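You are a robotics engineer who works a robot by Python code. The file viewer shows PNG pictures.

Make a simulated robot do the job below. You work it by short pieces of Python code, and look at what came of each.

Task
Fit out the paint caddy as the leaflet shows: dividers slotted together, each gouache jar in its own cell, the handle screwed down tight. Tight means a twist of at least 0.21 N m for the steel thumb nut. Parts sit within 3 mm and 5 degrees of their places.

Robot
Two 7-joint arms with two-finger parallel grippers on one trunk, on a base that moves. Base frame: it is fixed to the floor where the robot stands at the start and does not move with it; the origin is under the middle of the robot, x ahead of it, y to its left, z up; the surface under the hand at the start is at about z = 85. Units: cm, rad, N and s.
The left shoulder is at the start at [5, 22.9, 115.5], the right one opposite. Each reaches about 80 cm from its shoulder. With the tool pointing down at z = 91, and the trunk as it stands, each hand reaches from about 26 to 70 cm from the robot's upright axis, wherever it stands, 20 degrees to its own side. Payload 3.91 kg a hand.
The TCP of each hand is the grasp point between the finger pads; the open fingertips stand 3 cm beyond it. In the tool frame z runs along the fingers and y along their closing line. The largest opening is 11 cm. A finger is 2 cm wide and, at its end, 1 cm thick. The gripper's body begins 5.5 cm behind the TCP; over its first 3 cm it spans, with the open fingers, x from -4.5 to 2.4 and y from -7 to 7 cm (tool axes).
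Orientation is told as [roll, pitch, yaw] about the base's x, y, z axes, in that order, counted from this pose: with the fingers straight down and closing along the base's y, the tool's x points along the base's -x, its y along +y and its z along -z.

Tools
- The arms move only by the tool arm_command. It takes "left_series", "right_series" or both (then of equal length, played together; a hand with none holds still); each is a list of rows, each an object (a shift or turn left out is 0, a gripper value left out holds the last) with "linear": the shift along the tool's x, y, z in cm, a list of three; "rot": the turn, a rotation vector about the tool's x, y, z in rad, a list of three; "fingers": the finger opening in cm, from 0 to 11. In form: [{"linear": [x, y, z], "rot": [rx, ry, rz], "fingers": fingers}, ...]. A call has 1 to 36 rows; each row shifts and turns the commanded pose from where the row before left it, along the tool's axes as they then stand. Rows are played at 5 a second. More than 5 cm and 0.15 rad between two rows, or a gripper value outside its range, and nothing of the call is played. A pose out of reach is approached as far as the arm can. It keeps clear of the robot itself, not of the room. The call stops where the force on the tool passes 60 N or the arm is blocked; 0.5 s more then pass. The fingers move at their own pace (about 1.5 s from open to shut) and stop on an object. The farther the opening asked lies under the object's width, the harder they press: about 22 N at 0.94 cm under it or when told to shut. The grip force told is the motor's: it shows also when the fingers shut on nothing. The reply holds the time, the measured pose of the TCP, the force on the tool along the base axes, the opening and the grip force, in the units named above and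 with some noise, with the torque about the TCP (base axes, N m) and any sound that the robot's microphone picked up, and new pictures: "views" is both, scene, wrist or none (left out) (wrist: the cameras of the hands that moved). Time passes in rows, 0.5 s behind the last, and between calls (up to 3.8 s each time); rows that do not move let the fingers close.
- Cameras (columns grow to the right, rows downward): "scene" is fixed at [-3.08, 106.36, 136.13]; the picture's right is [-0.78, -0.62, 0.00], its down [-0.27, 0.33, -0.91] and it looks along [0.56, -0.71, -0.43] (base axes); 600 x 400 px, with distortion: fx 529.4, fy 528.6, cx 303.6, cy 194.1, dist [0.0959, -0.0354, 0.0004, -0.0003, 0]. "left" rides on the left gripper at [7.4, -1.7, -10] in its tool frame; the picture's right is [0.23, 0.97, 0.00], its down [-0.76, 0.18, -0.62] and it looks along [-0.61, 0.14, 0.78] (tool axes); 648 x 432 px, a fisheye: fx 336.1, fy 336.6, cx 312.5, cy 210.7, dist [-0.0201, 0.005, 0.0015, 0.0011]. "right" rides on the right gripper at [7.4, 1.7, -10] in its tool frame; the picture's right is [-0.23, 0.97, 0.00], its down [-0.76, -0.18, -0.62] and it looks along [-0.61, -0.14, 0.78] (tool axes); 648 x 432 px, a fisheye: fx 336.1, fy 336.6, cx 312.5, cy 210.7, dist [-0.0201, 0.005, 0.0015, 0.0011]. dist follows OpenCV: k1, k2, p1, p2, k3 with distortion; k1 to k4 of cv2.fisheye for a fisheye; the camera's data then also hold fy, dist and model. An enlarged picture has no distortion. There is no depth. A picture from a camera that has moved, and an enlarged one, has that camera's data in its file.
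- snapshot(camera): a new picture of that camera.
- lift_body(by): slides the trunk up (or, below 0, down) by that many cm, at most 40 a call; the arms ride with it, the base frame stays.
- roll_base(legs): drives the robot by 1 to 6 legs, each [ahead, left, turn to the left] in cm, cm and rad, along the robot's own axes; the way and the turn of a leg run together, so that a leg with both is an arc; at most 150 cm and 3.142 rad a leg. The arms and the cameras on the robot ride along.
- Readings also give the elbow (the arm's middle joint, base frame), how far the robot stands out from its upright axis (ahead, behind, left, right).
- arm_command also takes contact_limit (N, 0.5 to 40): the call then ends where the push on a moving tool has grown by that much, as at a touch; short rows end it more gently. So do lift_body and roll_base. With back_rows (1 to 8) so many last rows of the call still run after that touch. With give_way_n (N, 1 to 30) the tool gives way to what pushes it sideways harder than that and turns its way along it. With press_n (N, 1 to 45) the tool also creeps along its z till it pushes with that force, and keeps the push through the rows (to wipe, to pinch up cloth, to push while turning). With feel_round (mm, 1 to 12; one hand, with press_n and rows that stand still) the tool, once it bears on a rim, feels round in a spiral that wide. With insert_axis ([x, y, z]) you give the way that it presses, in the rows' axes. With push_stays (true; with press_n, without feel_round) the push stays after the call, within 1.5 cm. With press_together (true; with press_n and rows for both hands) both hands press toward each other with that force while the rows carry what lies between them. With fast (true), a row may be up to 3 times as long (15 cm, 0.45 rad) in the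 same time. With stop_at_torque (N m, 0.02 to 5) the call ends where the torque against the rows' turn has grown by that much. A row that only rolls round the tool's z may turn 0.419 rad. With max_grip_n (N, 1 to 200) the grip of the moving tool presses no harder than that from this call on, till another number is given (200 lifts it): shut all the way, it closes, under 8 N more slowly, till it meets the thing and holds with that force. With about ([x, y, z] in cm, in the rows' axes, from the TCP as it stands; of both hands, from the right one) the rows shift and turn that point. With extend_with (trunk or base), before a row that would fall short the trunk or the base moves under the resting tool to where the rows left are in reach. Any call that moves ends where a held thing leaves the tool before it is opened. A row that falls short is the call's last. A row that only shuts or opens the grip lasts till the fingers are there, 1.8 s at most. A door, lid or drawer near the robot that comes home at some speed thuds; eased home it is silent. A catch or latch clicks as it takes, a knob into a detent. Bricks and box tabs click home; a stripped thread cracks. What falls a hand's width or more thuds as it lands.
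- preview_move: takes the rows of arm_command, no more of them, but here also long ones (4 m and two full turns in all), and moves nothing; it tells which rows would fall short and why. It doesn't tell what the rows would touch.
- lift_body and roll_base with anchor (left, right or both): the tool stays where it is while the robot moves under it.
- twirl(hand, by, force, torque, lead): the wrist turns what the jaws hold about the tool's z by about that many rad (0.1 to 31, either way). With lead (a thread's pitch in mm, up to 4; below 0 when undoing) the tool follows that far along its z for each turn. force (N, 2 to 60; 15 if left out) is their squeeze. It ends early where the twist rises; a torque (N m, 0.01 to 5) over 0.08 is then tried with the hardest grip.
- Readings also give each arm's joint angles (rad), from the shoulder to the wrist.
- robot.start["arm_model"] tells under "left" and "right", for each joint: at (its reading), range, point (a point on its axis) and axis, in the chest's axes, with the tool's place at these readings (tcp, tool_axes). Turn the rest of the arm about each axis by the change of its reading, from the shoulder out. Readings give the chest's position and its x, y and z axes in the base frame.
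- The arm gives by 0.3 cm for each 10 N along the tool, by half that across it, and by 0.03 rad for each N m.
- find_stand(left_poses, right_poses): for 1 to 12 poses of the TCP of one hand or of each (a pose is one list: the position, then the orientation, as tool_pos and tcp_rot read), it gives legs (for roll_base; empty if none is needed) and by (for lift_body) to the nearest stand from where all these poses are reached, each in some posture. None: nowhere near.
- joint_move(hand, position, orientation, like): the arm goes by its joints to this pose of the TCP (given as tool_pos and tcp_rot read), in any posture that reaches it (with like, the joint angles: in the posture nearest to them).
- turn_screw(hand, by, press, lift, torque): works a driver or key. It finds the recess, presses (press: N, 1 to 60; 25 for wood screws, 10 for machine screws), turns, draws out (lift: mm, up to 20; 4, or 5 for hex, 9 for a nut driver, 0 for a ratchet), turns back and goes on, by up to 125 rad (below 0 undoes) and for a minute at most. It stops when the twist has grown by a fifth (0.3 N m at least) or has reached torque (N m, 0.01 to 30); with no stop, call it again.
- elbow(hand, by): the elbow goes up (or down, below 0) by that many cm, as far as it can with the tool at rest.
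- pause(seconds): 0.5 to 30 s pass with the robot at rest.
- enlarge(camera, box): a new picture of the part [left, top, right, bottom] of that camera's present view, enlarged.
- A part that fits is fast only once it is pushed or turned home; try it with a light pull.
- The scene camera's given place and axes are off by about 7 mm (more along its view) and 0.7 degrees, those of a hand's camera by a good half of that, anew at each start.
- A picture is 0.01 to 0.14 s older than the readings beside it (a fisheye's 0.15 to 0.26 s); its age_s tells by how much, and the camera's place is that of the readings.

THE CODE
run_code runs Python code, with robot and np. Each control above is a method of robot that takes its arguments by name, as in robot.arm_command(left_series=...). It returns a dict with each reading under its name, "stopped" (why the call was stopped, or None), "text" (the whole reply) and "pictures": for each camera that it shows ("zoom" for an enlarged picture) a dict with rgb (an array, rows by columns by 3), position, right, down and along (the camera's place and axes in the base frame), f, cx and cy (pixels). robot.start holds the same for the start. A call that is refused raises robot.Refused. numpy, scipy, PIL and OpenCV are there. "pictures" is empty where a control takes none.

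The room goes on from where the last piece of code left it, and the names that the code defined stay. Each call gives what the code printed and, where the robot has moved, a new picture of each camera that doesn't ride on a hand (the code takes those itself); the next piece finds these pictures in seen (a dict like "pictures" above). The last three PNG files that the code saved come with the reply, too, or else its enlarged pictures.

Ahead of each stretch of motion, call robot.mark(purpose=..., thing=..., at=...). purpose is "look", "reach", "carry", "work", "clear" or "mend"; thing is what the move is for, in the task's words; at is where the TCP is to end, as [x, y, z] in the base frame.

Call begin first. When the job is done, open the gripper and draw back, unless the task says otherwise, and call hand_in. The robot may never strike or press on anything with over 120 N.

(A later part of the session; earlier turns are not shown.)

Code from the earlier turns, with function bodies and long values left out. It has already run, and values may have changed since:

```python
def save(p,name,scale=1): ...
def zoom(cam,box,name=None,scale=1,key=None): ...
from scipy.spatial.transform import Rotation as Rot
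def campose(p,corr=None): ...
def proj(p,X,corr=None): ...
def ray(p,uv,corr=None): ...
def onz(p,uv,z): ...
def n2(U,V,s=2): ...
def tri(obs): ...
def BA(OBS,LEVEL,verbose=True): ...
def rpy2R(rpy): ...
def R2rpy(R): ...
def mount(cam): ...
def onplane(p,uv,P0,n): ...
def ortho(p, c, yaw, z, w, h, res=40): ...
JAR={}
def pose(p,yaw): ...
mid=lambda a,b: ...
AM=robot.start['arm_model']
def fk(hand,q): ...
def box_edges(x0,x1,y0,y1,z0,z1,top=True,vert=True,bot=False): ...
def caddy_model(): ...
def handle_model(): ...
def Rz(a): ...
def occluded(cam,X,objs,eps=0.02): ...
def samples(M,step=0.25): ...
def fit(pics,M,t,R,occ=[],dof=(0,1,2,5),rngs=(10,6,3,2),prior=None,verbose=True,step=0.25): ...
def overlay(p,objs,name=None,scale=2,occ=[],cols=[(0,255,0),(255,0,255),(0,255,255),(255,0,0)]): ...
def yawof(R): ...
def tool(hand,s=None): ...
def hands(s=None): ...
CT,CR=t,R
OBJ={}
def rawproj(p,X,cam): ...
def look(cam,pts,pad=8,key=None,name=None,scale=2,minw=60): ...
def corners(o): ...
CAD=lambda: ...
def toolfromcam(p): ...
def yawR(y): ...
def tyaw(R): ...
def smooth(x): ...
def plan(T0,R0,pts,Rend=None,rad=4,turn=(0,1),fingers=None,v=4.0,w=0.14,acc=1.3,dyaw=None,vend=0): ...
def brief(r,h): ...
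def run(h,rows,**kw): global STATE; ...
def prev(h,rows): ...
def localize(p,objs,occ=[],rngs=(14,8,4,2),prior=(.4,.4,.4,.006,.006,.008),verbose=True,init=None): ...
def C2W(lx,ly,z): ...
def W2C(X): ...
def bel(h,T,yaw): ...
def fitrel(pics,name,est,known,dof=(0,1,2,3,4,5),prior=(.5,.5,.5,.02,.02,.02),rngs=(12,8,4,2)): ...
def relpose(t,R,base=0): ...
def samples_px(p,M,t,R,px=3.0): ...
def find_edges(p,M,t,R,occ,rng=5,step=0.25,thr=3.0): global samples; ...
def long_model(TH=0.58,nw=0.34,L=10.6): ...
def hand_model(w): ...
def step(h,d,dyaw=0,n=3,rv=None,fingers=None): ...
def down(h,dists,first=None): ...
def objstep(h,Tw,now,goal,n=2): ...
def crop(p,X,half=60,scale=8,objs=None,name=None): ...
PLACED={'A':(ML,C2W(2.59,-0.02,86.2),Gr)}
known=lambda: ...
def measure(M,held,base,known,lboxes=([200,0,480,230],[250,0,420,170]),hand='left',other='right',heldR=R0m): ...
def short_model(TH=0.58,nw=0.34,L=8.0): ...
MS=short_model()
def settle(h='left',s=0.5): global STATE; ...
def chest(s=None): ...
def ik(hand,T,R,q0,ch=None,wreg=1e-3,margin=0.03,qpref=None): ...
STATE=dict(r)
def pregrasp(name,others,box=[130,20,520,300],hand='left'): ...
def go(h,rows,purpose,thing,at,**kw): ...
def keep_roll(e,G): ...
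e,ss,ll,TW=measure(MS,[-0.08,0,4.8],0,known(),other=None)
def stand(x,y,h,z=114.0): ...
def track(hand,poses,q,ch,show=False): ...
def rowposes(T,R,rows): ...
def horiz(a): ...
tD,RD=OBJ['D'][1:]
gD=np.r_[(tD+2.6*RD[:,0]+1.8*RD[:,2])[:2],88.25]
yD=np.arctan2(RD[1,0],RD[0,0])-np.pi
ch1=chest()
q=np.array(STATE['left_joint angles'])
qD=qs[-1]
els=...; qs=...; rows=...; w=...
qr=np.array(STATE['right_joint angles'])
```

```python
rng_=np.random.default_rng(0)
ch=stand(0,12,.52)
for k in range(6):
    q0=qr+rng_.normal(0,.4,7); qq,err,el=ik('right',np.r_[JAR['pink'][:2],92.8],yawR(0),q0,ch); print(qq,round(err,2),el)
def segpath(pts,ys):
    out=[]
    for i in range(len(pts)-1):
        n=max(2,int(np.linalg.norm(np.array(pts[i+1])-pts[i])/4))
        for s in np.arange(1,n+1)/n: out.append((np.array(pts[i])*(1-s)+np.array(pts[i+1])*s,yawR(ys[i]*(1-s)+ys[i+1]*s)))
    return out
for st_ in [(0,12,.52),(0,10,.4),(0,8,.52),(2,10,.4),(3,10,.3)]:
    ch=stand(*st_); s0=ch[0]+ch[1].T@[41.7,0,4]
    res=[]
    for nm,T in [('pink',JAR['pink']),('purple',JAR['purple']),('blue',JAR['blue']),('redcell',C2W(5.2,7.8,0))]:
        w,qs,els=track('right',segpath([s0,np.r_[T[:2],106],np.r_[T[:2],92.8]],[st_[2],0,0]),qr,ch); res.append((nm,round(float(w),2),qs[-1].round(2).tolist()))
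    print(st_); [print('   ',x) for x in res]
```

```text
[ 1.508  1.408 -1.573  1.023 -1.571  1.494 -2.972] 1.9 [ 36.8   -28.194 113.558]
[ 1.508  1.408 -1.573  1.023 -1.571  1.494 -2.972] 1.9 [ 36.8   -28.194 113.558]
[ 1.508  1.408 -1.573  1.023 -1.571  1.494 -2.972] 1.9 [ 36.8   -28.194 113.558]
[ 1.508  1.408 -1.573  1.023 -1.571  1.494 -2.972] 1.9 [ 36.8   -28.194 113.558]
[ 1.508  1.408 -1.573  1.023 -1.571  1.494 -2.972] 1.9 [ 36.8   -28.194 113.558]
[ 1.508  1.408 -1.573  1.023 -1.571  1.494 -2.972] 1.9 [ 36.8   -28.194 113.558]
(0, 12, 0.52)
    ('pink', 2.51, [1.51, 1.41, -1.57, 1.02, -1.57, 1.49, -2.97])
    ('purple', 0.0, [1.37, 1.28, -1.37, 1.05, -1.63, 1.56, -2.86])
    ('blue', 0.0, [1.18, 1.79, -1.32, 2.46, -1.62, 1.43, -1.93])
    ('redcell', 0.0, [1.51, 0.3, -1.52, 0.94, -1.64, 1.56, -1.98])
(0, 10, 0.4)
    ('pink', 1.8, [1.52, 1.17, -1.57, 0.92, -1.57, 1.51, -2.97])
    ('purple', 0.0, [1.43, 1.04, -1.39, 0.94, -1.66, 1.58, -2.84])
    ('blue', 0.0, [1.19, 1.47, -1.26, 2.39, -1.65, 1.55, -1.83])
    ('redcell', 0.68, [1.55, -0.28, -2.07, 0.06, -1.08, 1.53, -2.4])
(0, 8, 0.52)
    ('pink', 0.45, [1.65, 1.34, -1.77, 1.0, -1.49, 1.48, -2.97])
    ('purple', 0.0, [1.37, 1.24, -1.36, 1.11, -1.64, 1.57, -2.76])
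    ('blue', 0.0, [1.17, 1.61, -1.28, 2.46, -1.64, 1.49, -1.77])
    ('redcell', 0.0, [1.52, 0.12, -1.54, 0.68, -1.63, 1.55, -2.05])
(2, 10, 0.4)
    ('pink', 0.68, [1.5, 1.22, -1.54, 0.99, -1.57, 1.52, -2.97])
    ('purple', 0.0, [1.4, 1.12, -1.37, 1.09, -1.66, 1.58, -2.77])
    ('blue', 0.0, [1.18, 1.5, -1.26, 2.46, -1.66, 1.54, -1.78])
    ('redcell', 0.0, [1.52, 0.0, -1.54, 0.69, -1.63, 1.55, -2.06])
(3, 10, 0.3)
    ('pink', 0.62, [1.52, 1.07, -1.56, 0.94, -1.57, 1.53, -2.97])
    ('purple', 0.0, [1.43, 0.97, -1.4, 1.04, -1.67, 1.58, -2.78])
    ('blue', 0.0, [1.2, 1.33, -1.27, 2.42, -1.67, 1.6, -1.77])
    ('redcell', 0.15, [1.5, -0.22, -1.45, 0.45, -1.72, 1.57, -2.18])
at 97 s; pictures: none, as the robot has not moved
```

```python
TILT=0.52
def right_pose(Tl,Rl):
    # divider in the left hand: centre 2.6 behind (tool -x), mid-plane at tool z 2.65, up = tool y
    c=Tl+Rl@[-2.6,0,2.65]; ex,up=Rl[:,0],Rl[:,1]
    zt=-up*np.cos(TILT)+ex*np.sin(TILT); xt=-ex*np.cos(TILT)-up*np.sin(TILT); R=np.stack([xt,np.cross(zt,xt),zt],1)
    tip=c-0.2*ex-0.3*up
    return tip-3*zt,R
rgl=np.array(AM['left']['range']); rgr=np.array(AM['right']['range'])
mg=lambda q,rg: np.minimum(q-rg[:,0],rg[:,1]-q).min()
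Tr0,Rr0=tool('right')
for al in (-0.6,-0.9,-1.2):
  for pr in ([48,12,106],[48,18,106],[44,16,110],[50,14,112]):
    Th=np.r_[(ch1[0]+ch1[1].T@np.r_[pr[:2],0])[:2],pr[2]]; Rh=horiz(al-0.527)
    rows=plan(gD,yawR(yD),[gD+[0,0,14],[48,38,110],Th],Rh,rad=[8,8],turn=(.1,1))
    w,qs,els=track('left',rowposes(gD,yawR(yD),rows)[::2]+[(Th,Rh)],qD,ch1)
    Tr,Rr=right_pose(Th,Rh); rows=plan(Tr0,Rr0,[Tr-8*Rr[:,2],Tr],Rr,turn=(0,.7))
    w2,qs2,els2=track('right',rowposes(Tr0,Rr0,rows)[::2]+[(Tr,Rr)],qr,ch1)
    print(al,pr,'L',round(w,2),qs[-1].round(2),round(mg(qs[-1],rgl),2),els[-1].round(0),'R',round(w2,2),qs2[-1].round(2),round(mg(qs2[-1],rgr),2))
```

```text
-0.6 [48, 12, 106] L 2.07 [-1.12  2.2   0.74  2.31 -0.66 -0.83  0.73] 0.03 [ 44.  53. 121.] R 0.0 [ 1.63  0.25 -1.3   1.63 -1.7   1.38 -2.73] 0.27
-0.6 [48, 18, 106] L 0.96 [-1.12  1.93  0.75  2.28 -0.84 -0.58  0.78] 0.03 [ 40.  60. 118.] R 0.0 [ 1.67  0.07 -1.34  1.46 -1.71  1.34 -2.7 ] 0.3
-0.6 [44, 16, 110] L 2.48 [-1.12  1.84  0.91  2.47 -0.47 -0.58  0.43] 0.03 [ 39.  62. 117.] R 0.0 [ 1.73  0.14 -1.27  1.62 -1.66  1.44 -2.6 ] 0.4
-0.6 [50, 14, 112] L 1.05 [-1.12  2.04  0.99  2.27 -0.39 -0.56  0.5 ] 0.03 [ 42.  57. 120.] R 0.0 [ 1.74  0.14 -1.25  1.4  -1.62  1.45 -2.82] 0.18
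-0.9 [48, 12, 106] L 0.0 [ 0.36  0.76 -0.36  2.16  1.32 -0.51 -1.88] 0.36 [35. 54. 93.] R 0.0 [ 1.7   0.22 -1.37  1.71 -1.79  1.43 -2.31] 0.58
-0.9 [48, 18, 106] L 0.0 [ 0.21  0.64 -0.02  2.11  1.56 -0.77 -2.18] 0.41 [31. 53. 90.] R 0.0 [ 1.75  0.04 -1.42  1.53 -1.79  1.38 -2.28] 0.44
-0.9 [44, 16, 110] L 0.0 [ 0.22  0.75 -0.03  2.3   1.43 -0.72 -1.88] 0.21 [32. 56. 92.] R 0.0 [ 1.8   0.09 -1.33  1.68 -1.73  1.49 -2.2 ] 0.49
-0.9 [50, 14, 112] L 0.0 [ 0.54  0.77 -0.31  2.1   1.4  -0.64 -1.82] 0.41 [38. 53. 95.] R 0.0 [ 1.81  0.12 -1.31  1.49 -1.7   1.48 -2.42] 0.52
-1.2 [48, 12, 106] L 0.0 [ 0.4   0.52 -0.15  1.95  1.75 -0.98 -2.36] 0.56 [34. 48. 90.] R 0.0 [ 1.78  0.14 -1.44  1.71 -1.83  1.51 -1.92] 0.49
-1.2 [48, 18, 106] L 0.0 [ 0.36  0.5   0.05  1.88  1.82 -1.18 -2.43] 0.58 [33. 48. 89.] R 0.0 [ 1.82 -0.05 -1.48  1.52 -1.81  1.48 -1.92] 0.35
-1.2 [44, 16, 110] L 0.0 [ 0.34  0.56  0.05  2.09  1.79 -1.1  -2.23] 0.42 [33. 50. 90.] R 0.0 [ 1.89  0.   -1.4   1.66 -1.74  1.58 -1.84] 0.41
-1.2 [50, 14, 112] L 0.0 [ 0.58  0.58 -0.16  1.88  1.8  -1.02 -2.25] 0.63 [38. 47. 93.] R 0.0 [ 1.89  0.05 -1.39  1.49 -1.73  1.55 -2.05] 0.45
at 97 s; pictures: none, as the robot has not moved
```

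```python
def leanV(al,b):  # tool leaning by b from straight down toward azimuth al; tool y on the upper side
    h=np.array([np.cos(al),np.sin(al),0]); z=h*np.sin(b)-np.array([0,0,1.])*np.cos(b); y=h*np.cos(b)+np.array([0,0,1.])*np.sin(b); return np.stack([np.cross(y,z),y,z],1)
for al in (-1.57,-1.2):
 for b in (0.6,0.8):
  for pr in ([50,4,103],[48,10,103]):
    Th=np.r_[(ch1[0]+ch1[1].T@np.r_[pr[:2],0])[:2],pr[2]]; Rh=leanV(al-0.527,b)
    rows=plan(gD,yawR(yD),[gD+[0,0,14],[48,38,108],Th],Rh,rad=[8,8],turn=(.1,1))
    w,qs,els=track('left',rowposes(gD,yawR(yD),rows)[::2]+[(Th,Rh)],qD,ch1)
    Tr,Rr=right_pose(Th,Rh); rows=plan(Tr0,Rr0,[Tr-8*Rr[:,2],Tr],Rr,turn=(0,.7))
    w2,qs2,els2=track('right',rowposes(Tr0,Rr0,rows)[::2]+[(Tr,Rr)],qr,ch1)
    print(al,b,pr,'L',round(w,2),qs[-1].round(2),round(mg(qs[-1],rgl),2),els[-1].round(0),'R',round(w2,2),qs2[-1].round(2),round(mg(qs2[-1],rgr),2),els2[-1].round(0))
```

```text
-1.57 0.6 [50, 4, 103] L 2.19 [-1.12  2.54  1.11  1.66  2.36 -0.87 -2.4 ] 0.03 [ 45.  43. 125.] R 0.0 [ 1.09  0.67 -1.13  2.14 -2.25  0.9  -1.42] 0.38 [  4. -26. 103.]
-1.57 0.6 [48, 10, 103] L 0.0 [-1.12  2.42  1.11  1.7   2.35 -0.96 -2.46] 0.03 [ 45.  46. 124.] R 0.0 [ 1.15  0.48 -1.22  2.12 -2.42  0.98 -1.24] 0.4 [  9. -23. 103.]
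-1.57 0.8 [50, 4, 103] L 0.82 [-1.12  2.54  1.01  1.64  2.67 -0.74 -2.68] 0.03 [ 45.  43. 124.] R 0.0 [ 1.27  0.62 -1.21  2.11 -2.18  1.08 -1.44] 0.4 [  6. -26. 107.]
-1.57 0.8 [48, 10, 103] L 0.0 [-1.12  2.36  1.03  1.71  2.6  -0.83 -2.7 ] 0.03 [ 45.  48. 123.] R 0.0 [ 1.33  0.44 -1.31  2.08 -2.29  1.14 -1.26] 0.43 [ 12. -23. 108.]
-1.2 0.6 [50, 4, 103] L 0.66 [-1.12  2.54  1.14  1.77  2.03 -0.75 -1.79] 0.03 [ 45.  43. 125.] R 0.0 [ 1.05  0.67 -1.    1.89 -1.58  0.89 -2.24] 0.62 [  3. -25. 102.]
-1.2 0.6 [48, 10, 103] L 0.0 [-1.11  2.35  1.14  1.87  2.02 -0.82 -1.86] 0.04 [ 45.  48. 123.] R 0.0 [ 1.11  0.54 -1.1   1.91 -1.76  0.84 -2.03] 0.6 [  7. -24. 102.]
-1.2 0.8 [50, 4, 103] L 0.0 [-1.12  2.48  1.07  1.82  2.13 -0.51 -1.92] 0.03 [ 45.  44. 124.] R 0.0 [ 1.2   0.65 -1.08  1.91 -1.69  1.01 -2.15] 0.6 [  5. -26. 105.]
-1.2 0.8 [48, 10, 103] L 0.0 [-1.12  2.27  1.08  1.93  2.11 -0.59 -2.01] 0.03 [ 44.  51. 122.] R 0.0 [ 1.25  0.51 -1.17  1.92 -1.83  0.99 -1.96] 0.59 [  9. -24. 106.]
at 97 s; pictures: none, as the robot has not moved
```

```python
Th=np.r_[(ch1[0]+ch1[1].T@[48,16,0])[:2],107]; Rh=leanV(-1.25-0.527,0.75); print(Th)
T,R=bel('left',TW[0],tyaw(TW[1])); g=gD+[0,0,0.6]
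rows=plan(T,R,[np.r_[T[:2],104],np.r_[g[:2],100],g],yawR(yD),rad=[5,6],turn=(.14,.8),fingers=[(.2,5.2)])
rows2=plan(g,yawR(yD),[g+[0,0,13],[47,38,107],Th],Rh,rad=[8,8],turn=(.1,1),v=8,w=.3,acc=4)
print(len(rows),len(rows2),robot.preview_move(left_series=rows+rows2)['text'])
robot.mark(purpose='clear',thing='short divider',at=(T+[0,0,3]).round(1).tolist())
r=run('left',[{'fingers':2.8}])
r=go('left',rows,'mend','short divider',g); settle(); print(STATE['left_elbow'],STATE['left_joint angles'])
TW=pregrasp('D',[OBJ['H']]); print(gD,yD)
look('scene',np.vstack([corners(OBJ['D']),g]),name='b.png',scale=1.5);
```

```text
[ 49.609  13.432 107.   ]
18 11 every row is in reach
t 97.7 left pos [52.77, 23.06, 91.0] rot [-0.002, -0.008, -0.162] F [-0.01, 0.03, 0.02] M [0.01, -0.01, -0.01] w 2.79 g 0.0 stop None
   > left joints allow a turn about the tool's z of: [4.189, -1.92]
t 101.7 left pos [46.15, 59.05, 88.87] rot [-0.006, 0.006, -1.331] F [-0.3, 0.6, -0.4] M [0.01, -0.02, 0.0] w 5.24 g 0.1 stop None
   > left joints allow a turn about the tool's z of: [2.094, -4.014]
t 102.2 left pos [46.16, 59.03, 88.92] rot [-0.005, 0.007, -1.336] F [-0.04, 0.38, -0.15] M [-0.05, 0.01, -0.01] w 5.24 g 0.0 stop None
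[18.98, 69.93, 102.97] [-0.874, 0.958, 1.004, 2.019, 1.239, -1.766, -0.89]
  loc left n 396 med 0.16 [-0.0831, 0.1012, -0.1751, -0.0046, -0.0001, -0.0004]
tool in world [45.983 59.24  88.781] [-0.005  0.002 -1.33 ]
D in tool [-2.708 -1.936  3.307] yaw diff 3.13846720524229
[45.867 59.101 88.25 ] -1.3331851756816733
at 102 s; pictures: scene, a.png, b.png
```

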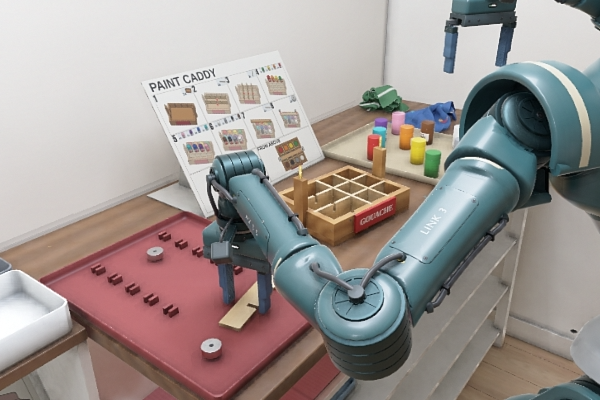

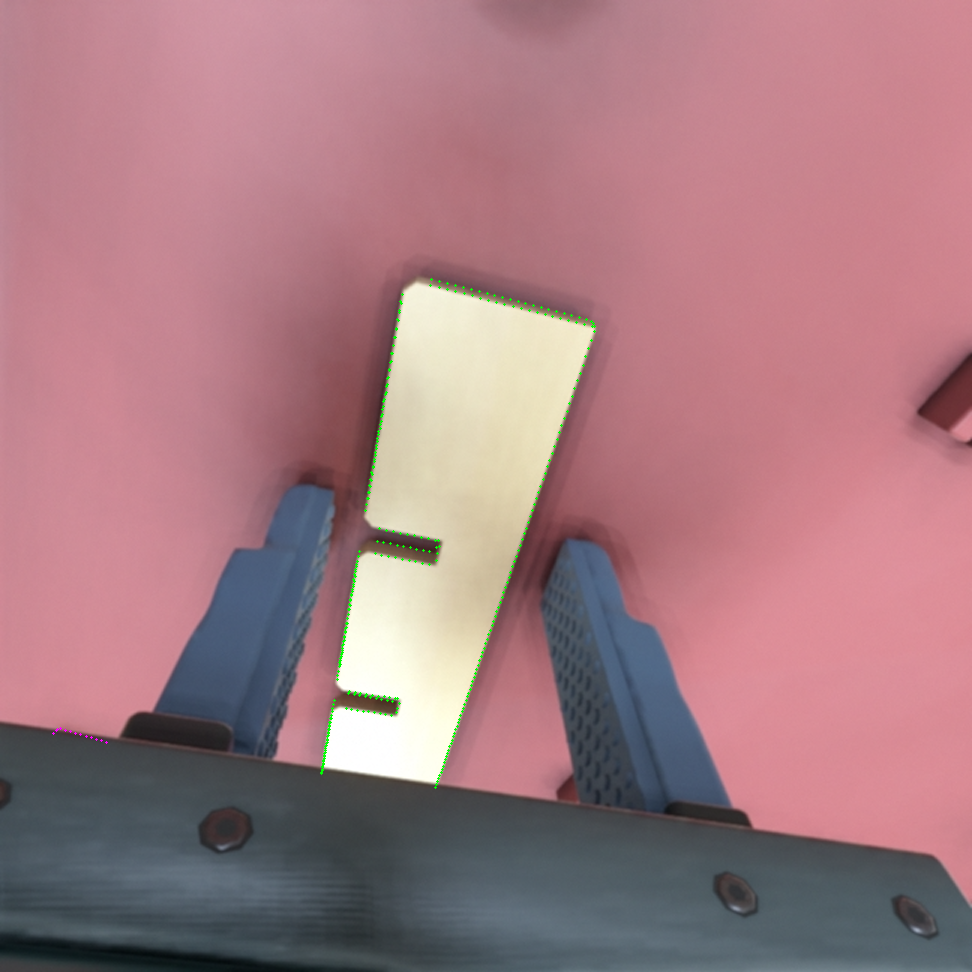

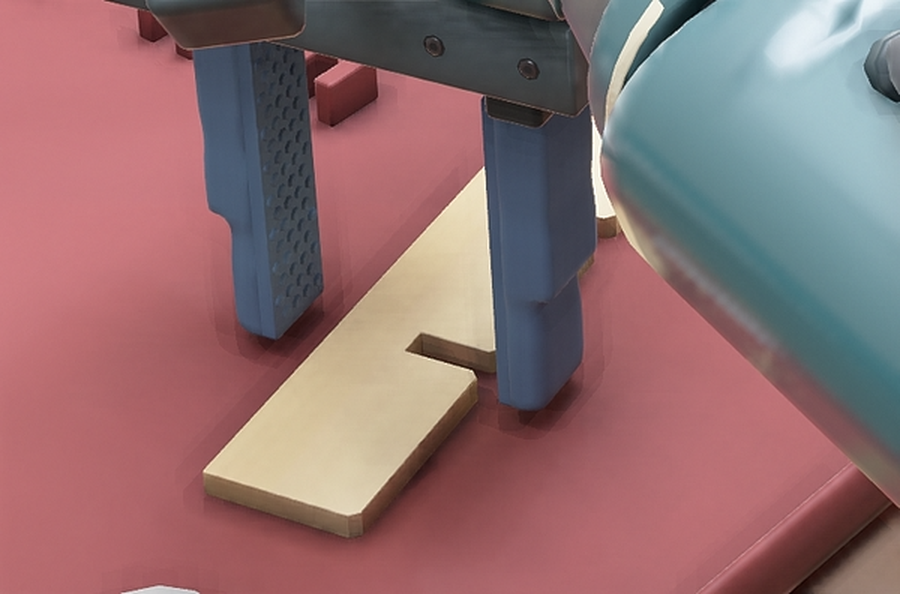

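```python
T,R=tool('left')
rows=down('left',[.1,.08,.08,.08,.08,.08,.08],step('left',R@[-0.1,-0.13,0.25],0,n=2))
r=go('left',rows,'mend','short divider',gD,contact_limit=2.5); settle()
TW=pregrasp('D',[OBJ['H']])
```

```text
t 104.3 left pos [46.04, 58.93, 88.39] rot [-0.005, 0.007, -1.336] F [-0.6, -0.5, 0.0] M [-0.02, -0.01, 0.0] w 5.24 g 0.1 stop stopped in row 8 (left hand): the force on the tool changed by as much as was asked; the commanded pose now lies on the row's line, as far along as the tool got
   > left joints allow a turn about the tool's z of: [2.094, -4.014]
   > stopped in row 8 (left hand): the force on the tool changed by as much as was asked; the commanded pose now lies on the row's line, as far along as the tool got
t 104.8 left pos [46.05, 58.93, 88.39] rot [-0.005, 0.007, -1.336] F [-0.31, 0.14, 0.42] M [0.0, 0.01, 0.02] w 5.17 g 0.2 stop None
  loc left n 378 med 0.11 [-0.2155, -0.0142, -0.0851, -0.0004, -0.0001, -0.0009]
tool in world [45.84  59.075 88.434] [-0.005  0.006 -1.33 ]
D in tool [-2.591 -1.763  2.948] yaw diff 3.138016111562469
at 105 s; pictures: scene, a.png
```

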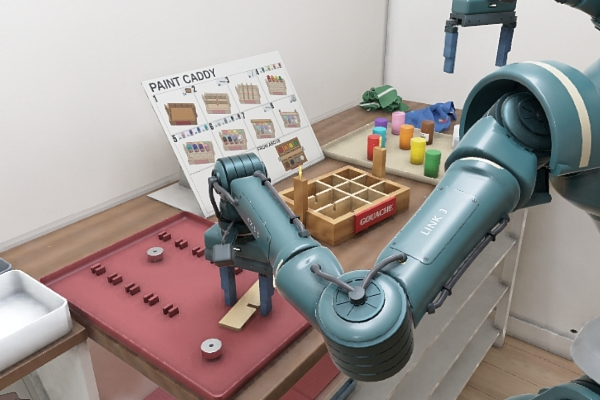

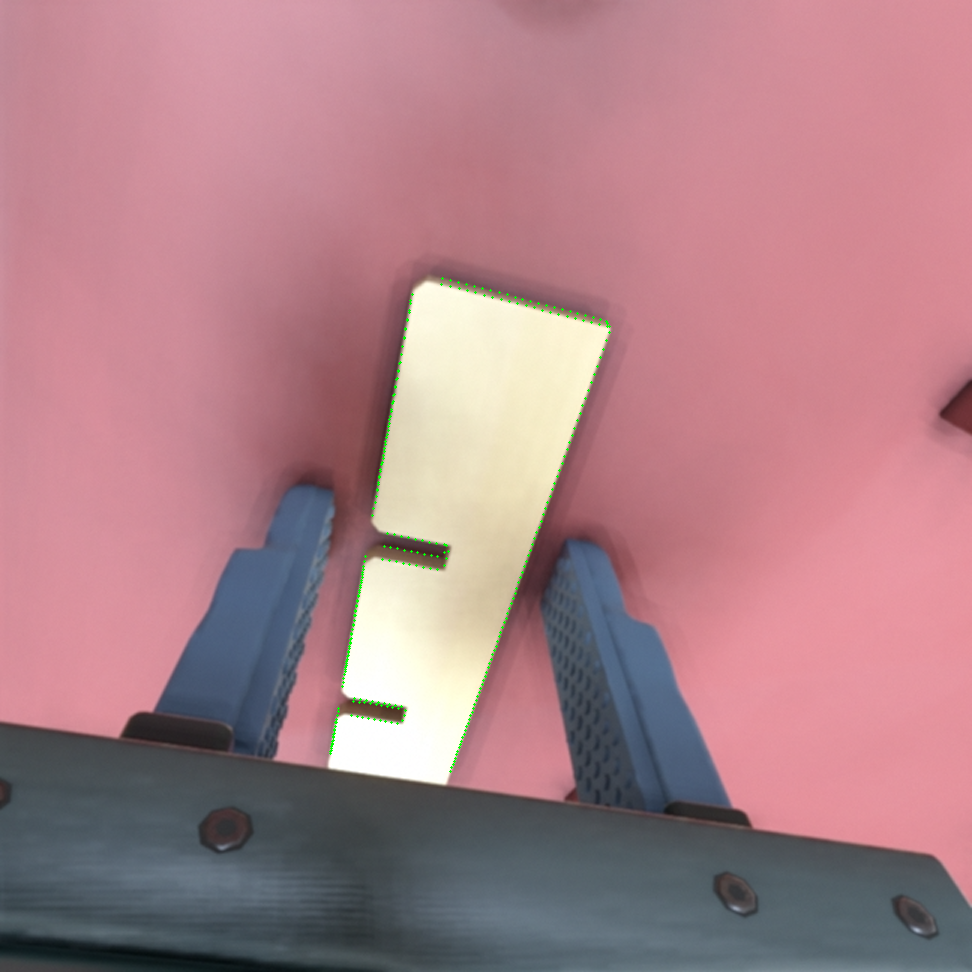

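```python
r=run('left',[{'linear':[0,0,-0.02]},{'fingers':2.0},{}])
r=run('left',down('left',[-.2,-.4,-.6,-.5,-.3])); settle()
a=zoom('left',[130,20,520,300],'a.png',1.5); a['hands']=hands()
look('scene',np.vstack([corners(OBJ['D']),g+[0,0,2]]),name='b.png',scale=1.5);
```

```text
t 105.9 left pos [46.06, 58.93, 88.41] rot [-0.005, 0.007, -1.336] F [0.45, 0.08, 0.02] M [0.0, 0.02, 0.02] w 3.5 g 21.8 stop None
   > left joints allow a turn about the tool's z of: [2.094, -4.014]
t 107.2 left pos [45.98, 58.83, 90.41] rot [-0.005, 0.007, -1.336] F [-0.2, -0.4, -0.6] M [0.0, 0.04, -0.01] w 3.5 g 21.9 stop None
   > left joints allow a turn about the tool's z of: [2.094, -3.84]
t 107.7 left pos [45.97, 58.83, 90.37] rot [-0.005, 0.007, -1.336] F [0.28, -0.08, 0.18] M [0.03, 0.01, -0.01] w 3.5 g 21.9 stop None
at 108 s; pictures: scene, a.png, b.png
```

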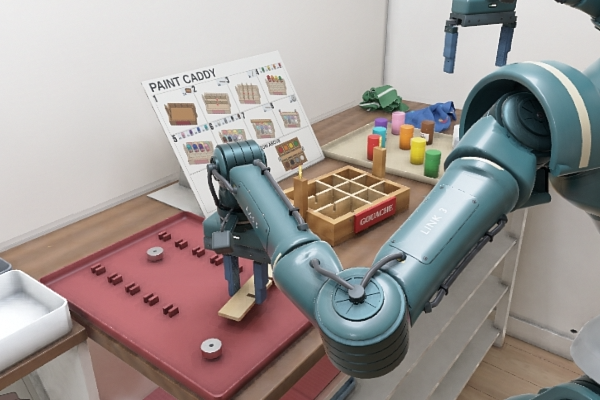

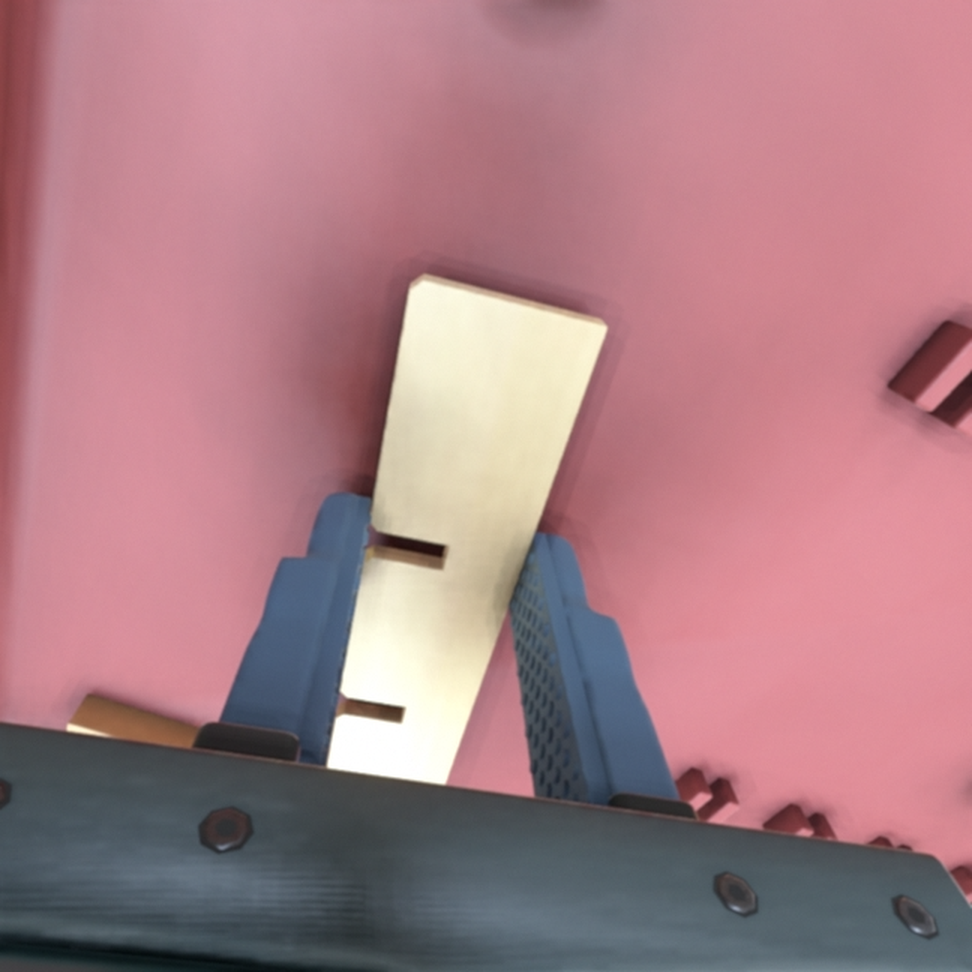

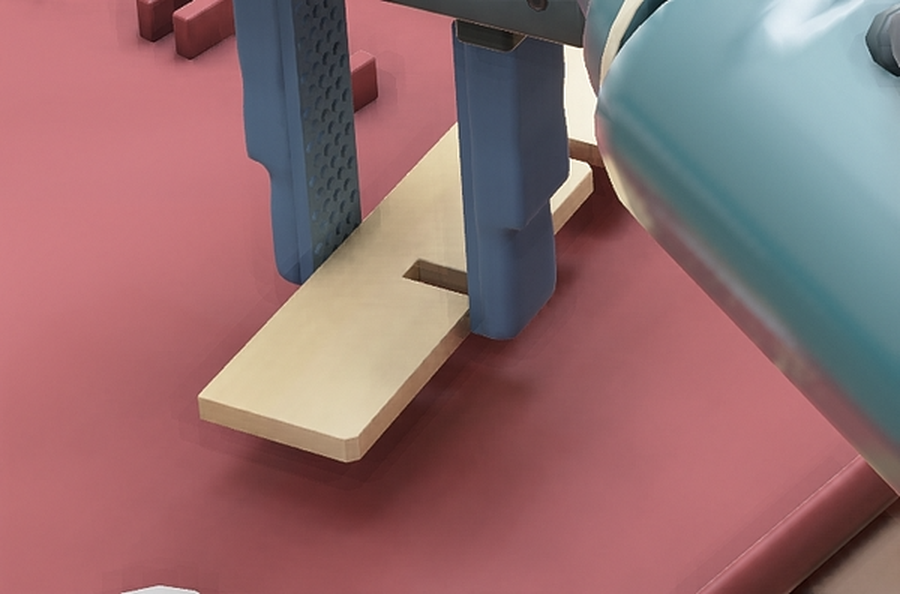

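```python
def right_pose(Tl,Rl,c=None,ex=None,up=None):
    if c is None: c=Tl+Rl@[-2.6,0,2.9]; ex,up=Rl[:,0],Rl[:,1]
    zt=-up*np.cos(TILT)+ex*np.sin(TILT); xt=-ex*np.cos(TILT)-up*np.sin(TILT); R=np.stack([xt,np.cross(zt,xt),zt],1)
    tip=c-0.0*ex-0.3*up
    return tip-3*zt,R
T,R=tool('left'); rl=plan(T,R,[T+[0,0,13],[47,38,107],Th],Rh,rad=[8,8],turn=(.12,1),acc=0.8,v=3.5,w=.12)
Tr,Rr=right_pose(Th,Rh); Tp=Tr-7*Rr[:,2]
T,R=tool('right'); rr_=plan(T,R,[Tp],Rr,fingers=[(0,3.4)],v=1.6,w=.07,acc=.4)
n=max(len(rl),len(rr_)); print(len(rl),len(rr_),Tr,Tp)
rl=rl+[{}]*(n-len(rl)); rr_=[{}]*(n-len(rr_))+rr_
t=robot.preview_move(left_series=rl,right_series=rr_)['text']; print(t)
if 'every row' in t:
    robot.mark(purpose='mend',thing='short divider',at=Th.round(1).tolist())
    r=robot.arm_command(left_series=rl,right_series=rr_); STATE=dict(r); brief(r,'left'); settle('right'); print(STATE['left_joint angles'],STATE['right_joint angles'],STATE['left_elbow'],STATE['right_elbow'])
    a=zoom('right',[130,20,520,300],'a.png',1.5); b=zoom('left',[130,20,520,300],'b.png',1.5)
    look('scene',[Th+[8,8,8],Th-[14,8,12]],name='c.png',scale=1.5)
```

```text
24 17 [ 44.855  10.685 106.448] [ 40.541   7.047 110.589]
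every row is in reach
t 113.0 left pos [49.55, 13.68, 107.14] rot [0.753, 0.002, 2.932] F [0.3, -0.2, -0.3] M [0.04, 0.0, -0.02] w 3.5 g 22.1 stop None
   > left joints allow a turn about the tool's z of: [0.698, -5.585]
   > right joints allow a turn about the tool's z of: [5.236, -1.222]
t 113.5 right pos [40.63, 7.03, 110.69] rot [0.889, -0.342, -0.607] F [-0.12, 0.13, 0.1] M [-0.02, 0.04, -0.01] w 3.43 g 0.1 stop None
[-0.963, 2.168, 1.009, 1.847, 2.339, -0.812, -2.276] [1.463, 0.506, -1.194, 1.965, -1.745, 0.995, -1.752] [41.92, 54.42, 124.35] [9.94, -24.43, 112.32]
at 113 s; pictures: scene, a.png, b.png, c.png
```

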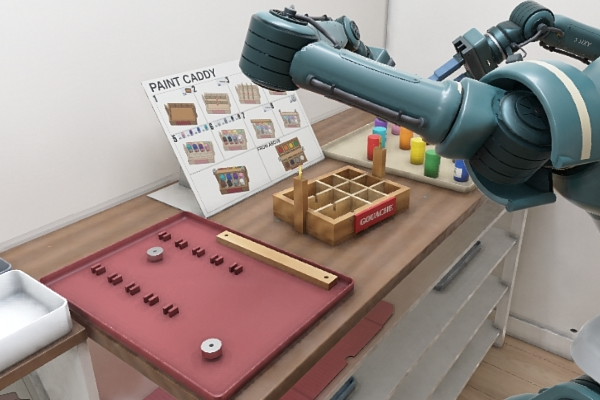

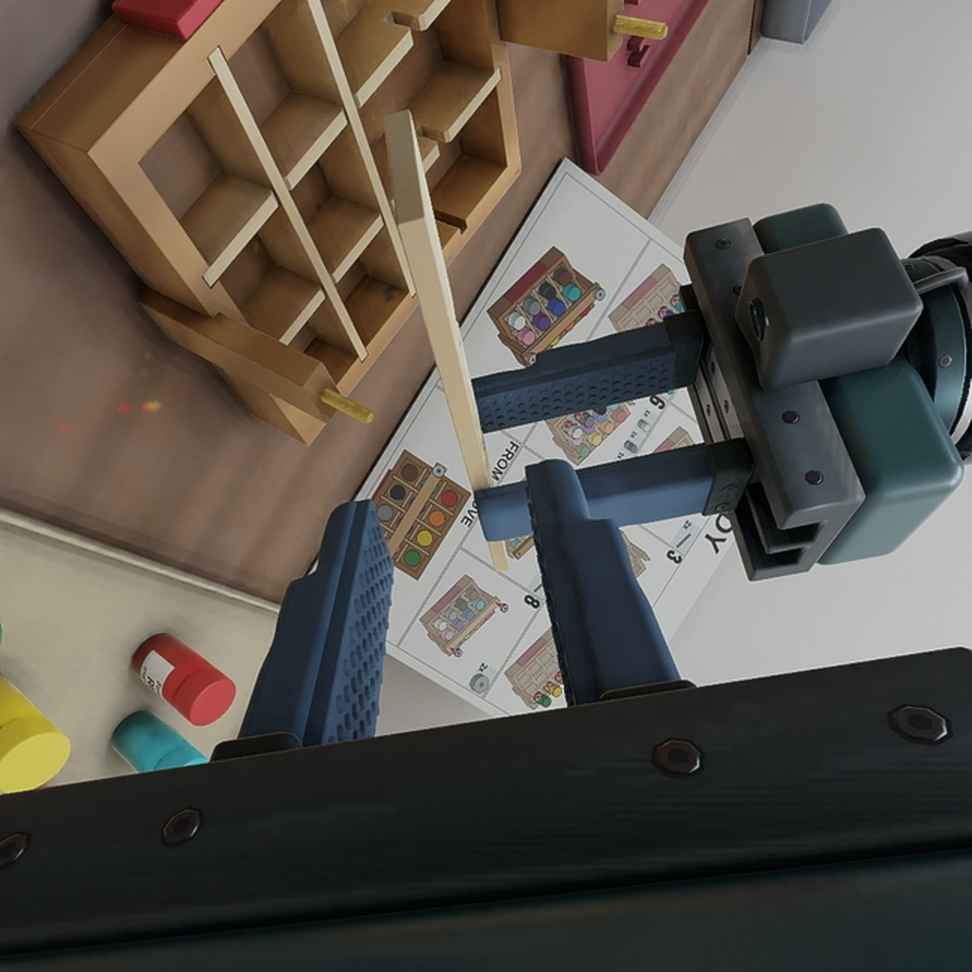

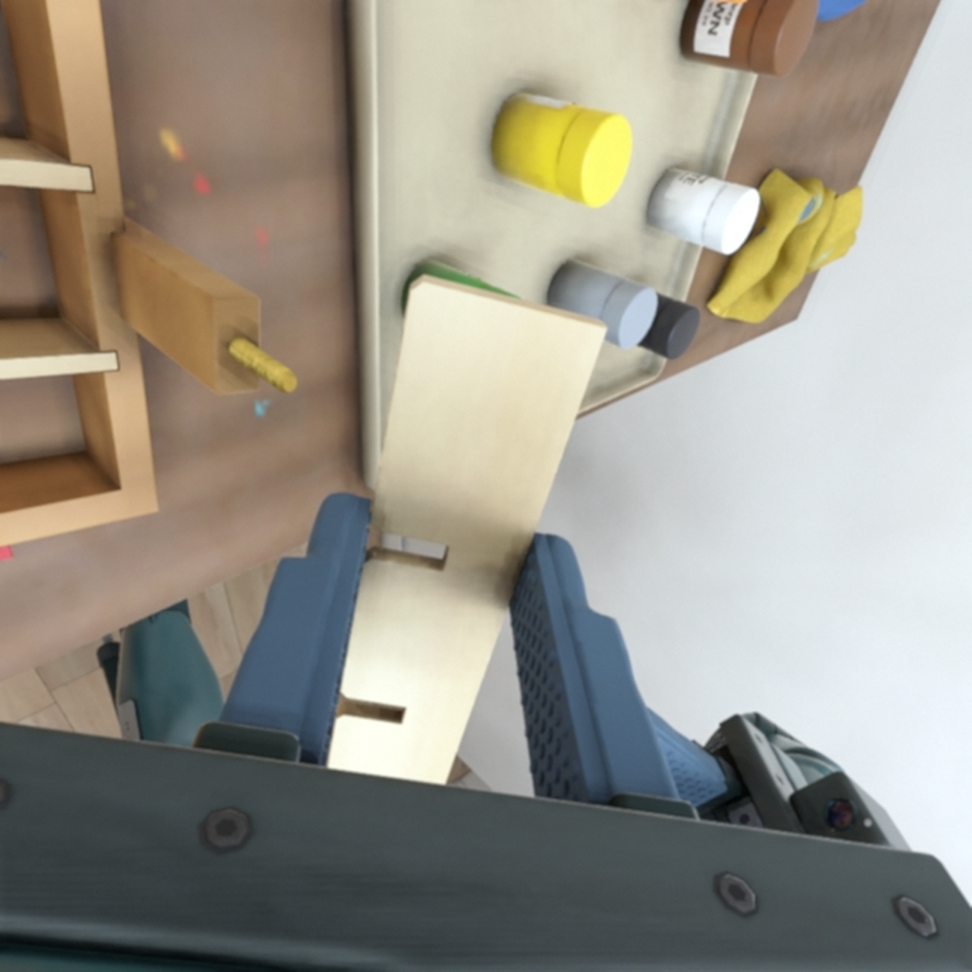

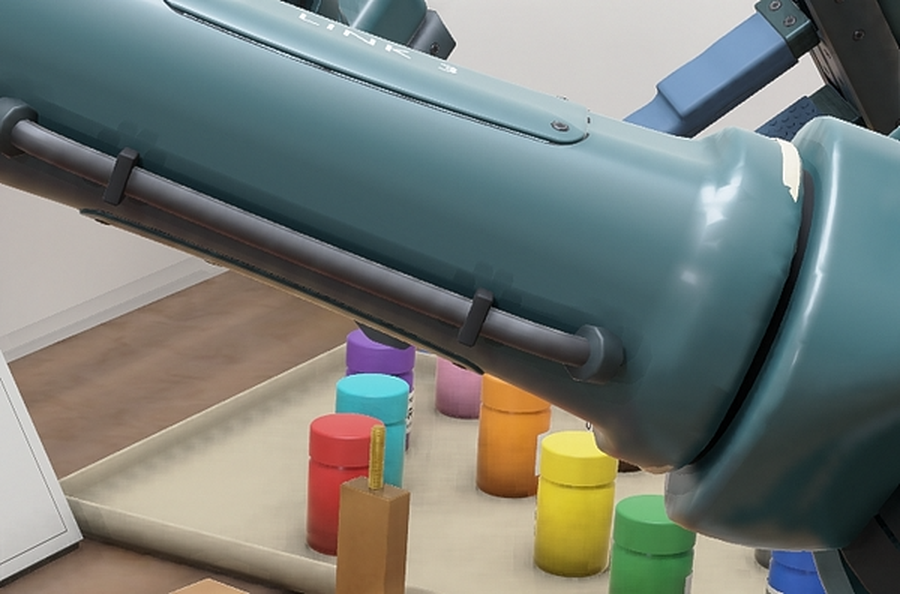

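```python
def handover_measure(save_=True):
    a=zoom('right',[130,20,520,300]); b=zoom('left',[130,20,520,300]); a['hands']=hands(); b['hands']=hands()
    T,R=tool('left'); HR=np.array([[1,0,0],[0,0,1],[0,-1,0.]])
    est=(MS,T+R@[-2.59,-1.8,2.93],R@HR)
    localize(a,known(),occ=[est]); localize(b,known(),occ=[est])
    Tl,Rl=toolfromcam(b); t,R=Tl+Rl@[-2.59,-1.8,2.93],Rl@HR
    t,R=fit([b],MS,t,R,dof=range(6),prior=(.3,.1,.3,.01,.003,.01),rngs=(6,3,2))
    a2=look('right',corners((MS,t,R)),pad=12); a2['dpose']=a['dpose'].copy()
    t,R=fit([a,a2,b],MS,t,R,dof=range(6),prior=(.3,.3,.3,.01,.01,.01),rngs=(6,4,3,2))
    Tr,Rr=toolfromcam(a); print('in left',Rl.T@(t-Tl),'in right',Rr.T@(t-Tr)); print(Rr.T@R)
    overlay(a2,[(MS,t,R)]+known(),'a.png',1.5); overlay(b,[(MS,t,R)]+known(),'b.png',1.5)
    return (MS,t,R),(Tl,Rl),(Tr,Rr)
e,TL,TR=handover_measure()
Tg,Rg=right_pose(None,None,e[1]+1.8*e[2][:,2],e[2][:,0],e[2][:,2]); print(TR[1].T@(Tg-TR[0]),Rot.from_matrix(TR[1].T@Rg).as_rotvec())
```

```text
loc right n 1056 med 0.19 [-0.2615, 0.1185, -0.152, 0.0006, 0.0019, -0.0004]
  loc left n 452 med 0.2 [-0.0111, 0.2076, -0.1204, 0.0003, -0.0052, 0.0045]
  fit n [326] med 0.27
  fit n [254, 492, 319] med 0.38
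in left [-2.599 -1.809  2.888] in right [ 0.699  0.386 11.609]
[[-0.871 -0.001 -0.492]
 [ 0.001  1.    -0.004]
 [ 0.492 -0.004 -0.871]]
[-0.021  0.367  7.303] [-0.004 -0.006  0.001]
at 113 s; pictures: a.png, b.png
```

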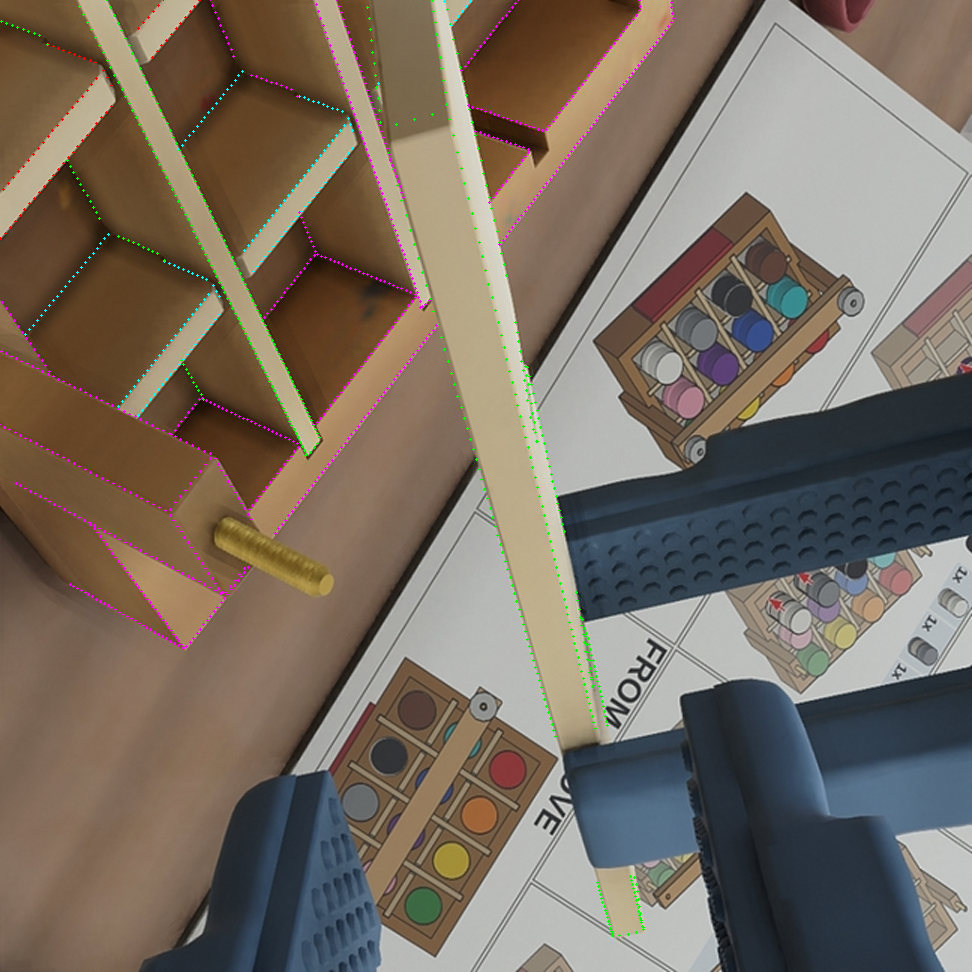

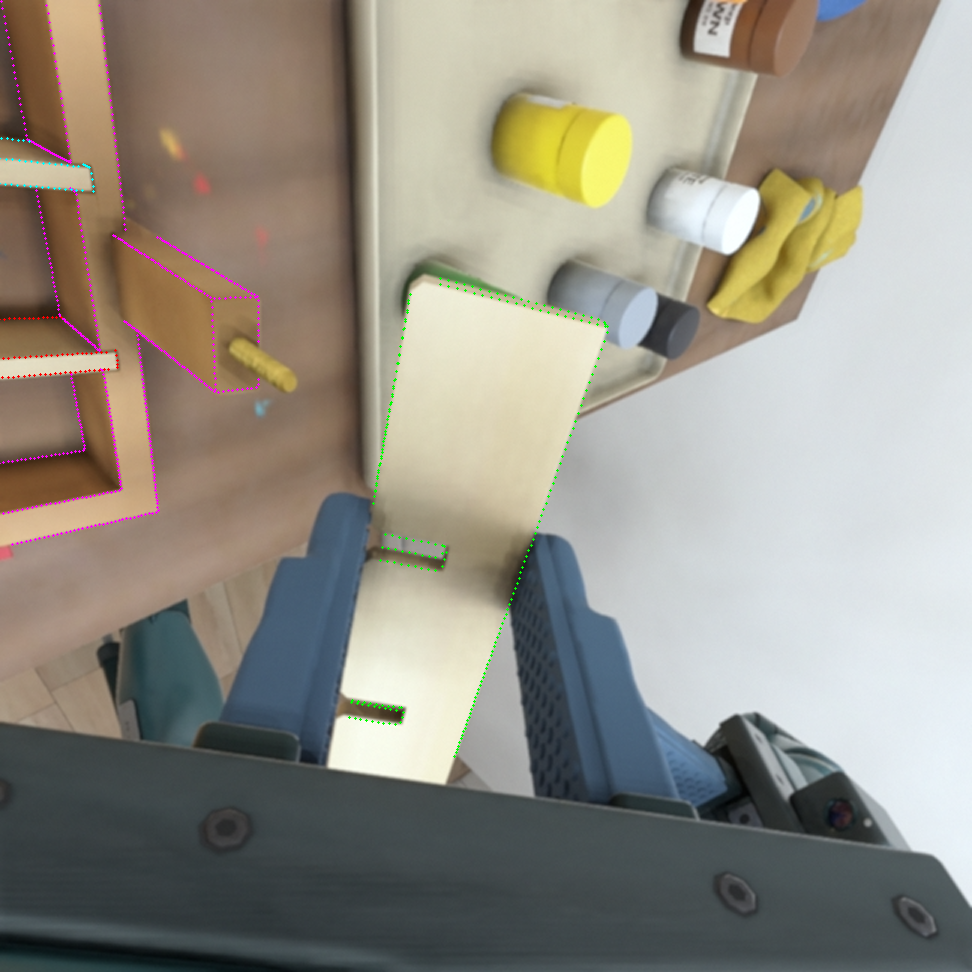

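```python
TILT=0.6
def right_pose(c,ex,up):
    zt=-up*np.cos(TILT)+ex*np.sin(TILT); xt=-ex*np.cos(TILT)-up*np.sin(TILT); R=np.stack([xt,np.cross(zt,xt),zt],1)
    return c+0.72*ex-3*zt,R
Tg,Rg=right_pose(e[1]+1.8*e[2][:,2],e[2][:,0],e[2][:,2])
rows=plan(*TR,[Tg-4*Rg[:,2],Tg],Rg,turn=(0,.5),rad=2,v=1.6,acc=.6)
r=go('right',rows,'mend','short divider',Tg,contact_limit=5); settle('right')
def handover_measure():
    a=zoom('right',[170,0,480,260]); b=zoom('left',[130,20,520,300]); a['hands']=hands(); b['hands']=hands()
    T,R=tool('left'); HR=np.array([[1,0,0],[0,0,1],[0,-1,0.]])
    est=(MS,T+R@[-2.59,-1.8,2.93],R@HR)
    localize(a,known(),occ=[est]); localize(b,known(),occ=[est])
    Tl,Rl=toolfromcam(b); t,R=Tl+Rl@[-2.6,-1.8,2.9],Rl@HR
    t,R=fit([a,b],MS,t,R,dof=range(6),prior=(.3,.3,.3,.01,.01,.01),rngs=(12,6,4,3,2))
    Tr,Rr=toolfromcam(a); print('in left',Rl.T@(t-Tl),'in right',Rr.T@(t-Tr)); print(Rr.T@R)
    overlay(a,[(MS,t,R)]+known(),'a.png',1.5); overlay(b,[(MS,t,R)]+known(),'b.png',1.5)
    return (MS,t,R),(Tl,Rl),(Tr,Rr)
e,TL,TR=handover_measure()
Tg,Rg=right_pose(e[1]+1.8*e[2][:,2],e[2][:,0],e[2][:,2]); print(TR[1].T@(Tg-TR[0]),Rot.from_matrix(TR[1].T@Rg).as_rotvec())
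```

```text
t 117.0 right pos [45.75, 10.86, 106.78] rot [0.921, -0.399, -0.676] F [-0.1, 0.0, -0.4] M [0.01, -0.03, 0.02] w 3.43 g 0.1 stop None
   > right joints allow a turn about the tool's z of: [4.887, -2.967]
t 117.5 right pos [45.72, 10.82, 106.71] rot [0.921, -0.399, -0.677] F [-0.36, 0.45, -0.09] M [0.02, 0.0, 0.01] w 3.43 g 0.1 stop None
  loc right n 898 med 0.18 [-0.1077, 0.0399, -0.4031, 0.0056, 0.0005, -0.0003]
  loc left n 454 med 0.21 [0.0377, 0.204, -0.1551, 0.0006, -0.0031, 0.0039]
  fit n [380, 299] med 0.35
in left [-2.624 -1.762  2.941] in right [ 1.535 -0.019  3.82 ]
[[-0.819 -0.003 -0.574]
 [-0.006  1.     0.004]
 [ 0.573  0.007 -0.819]]
[-0.119  0.003 -0.242] [0.007 0.011 0.003]
at 117 s; pictures: scene, a.png, b.png
```

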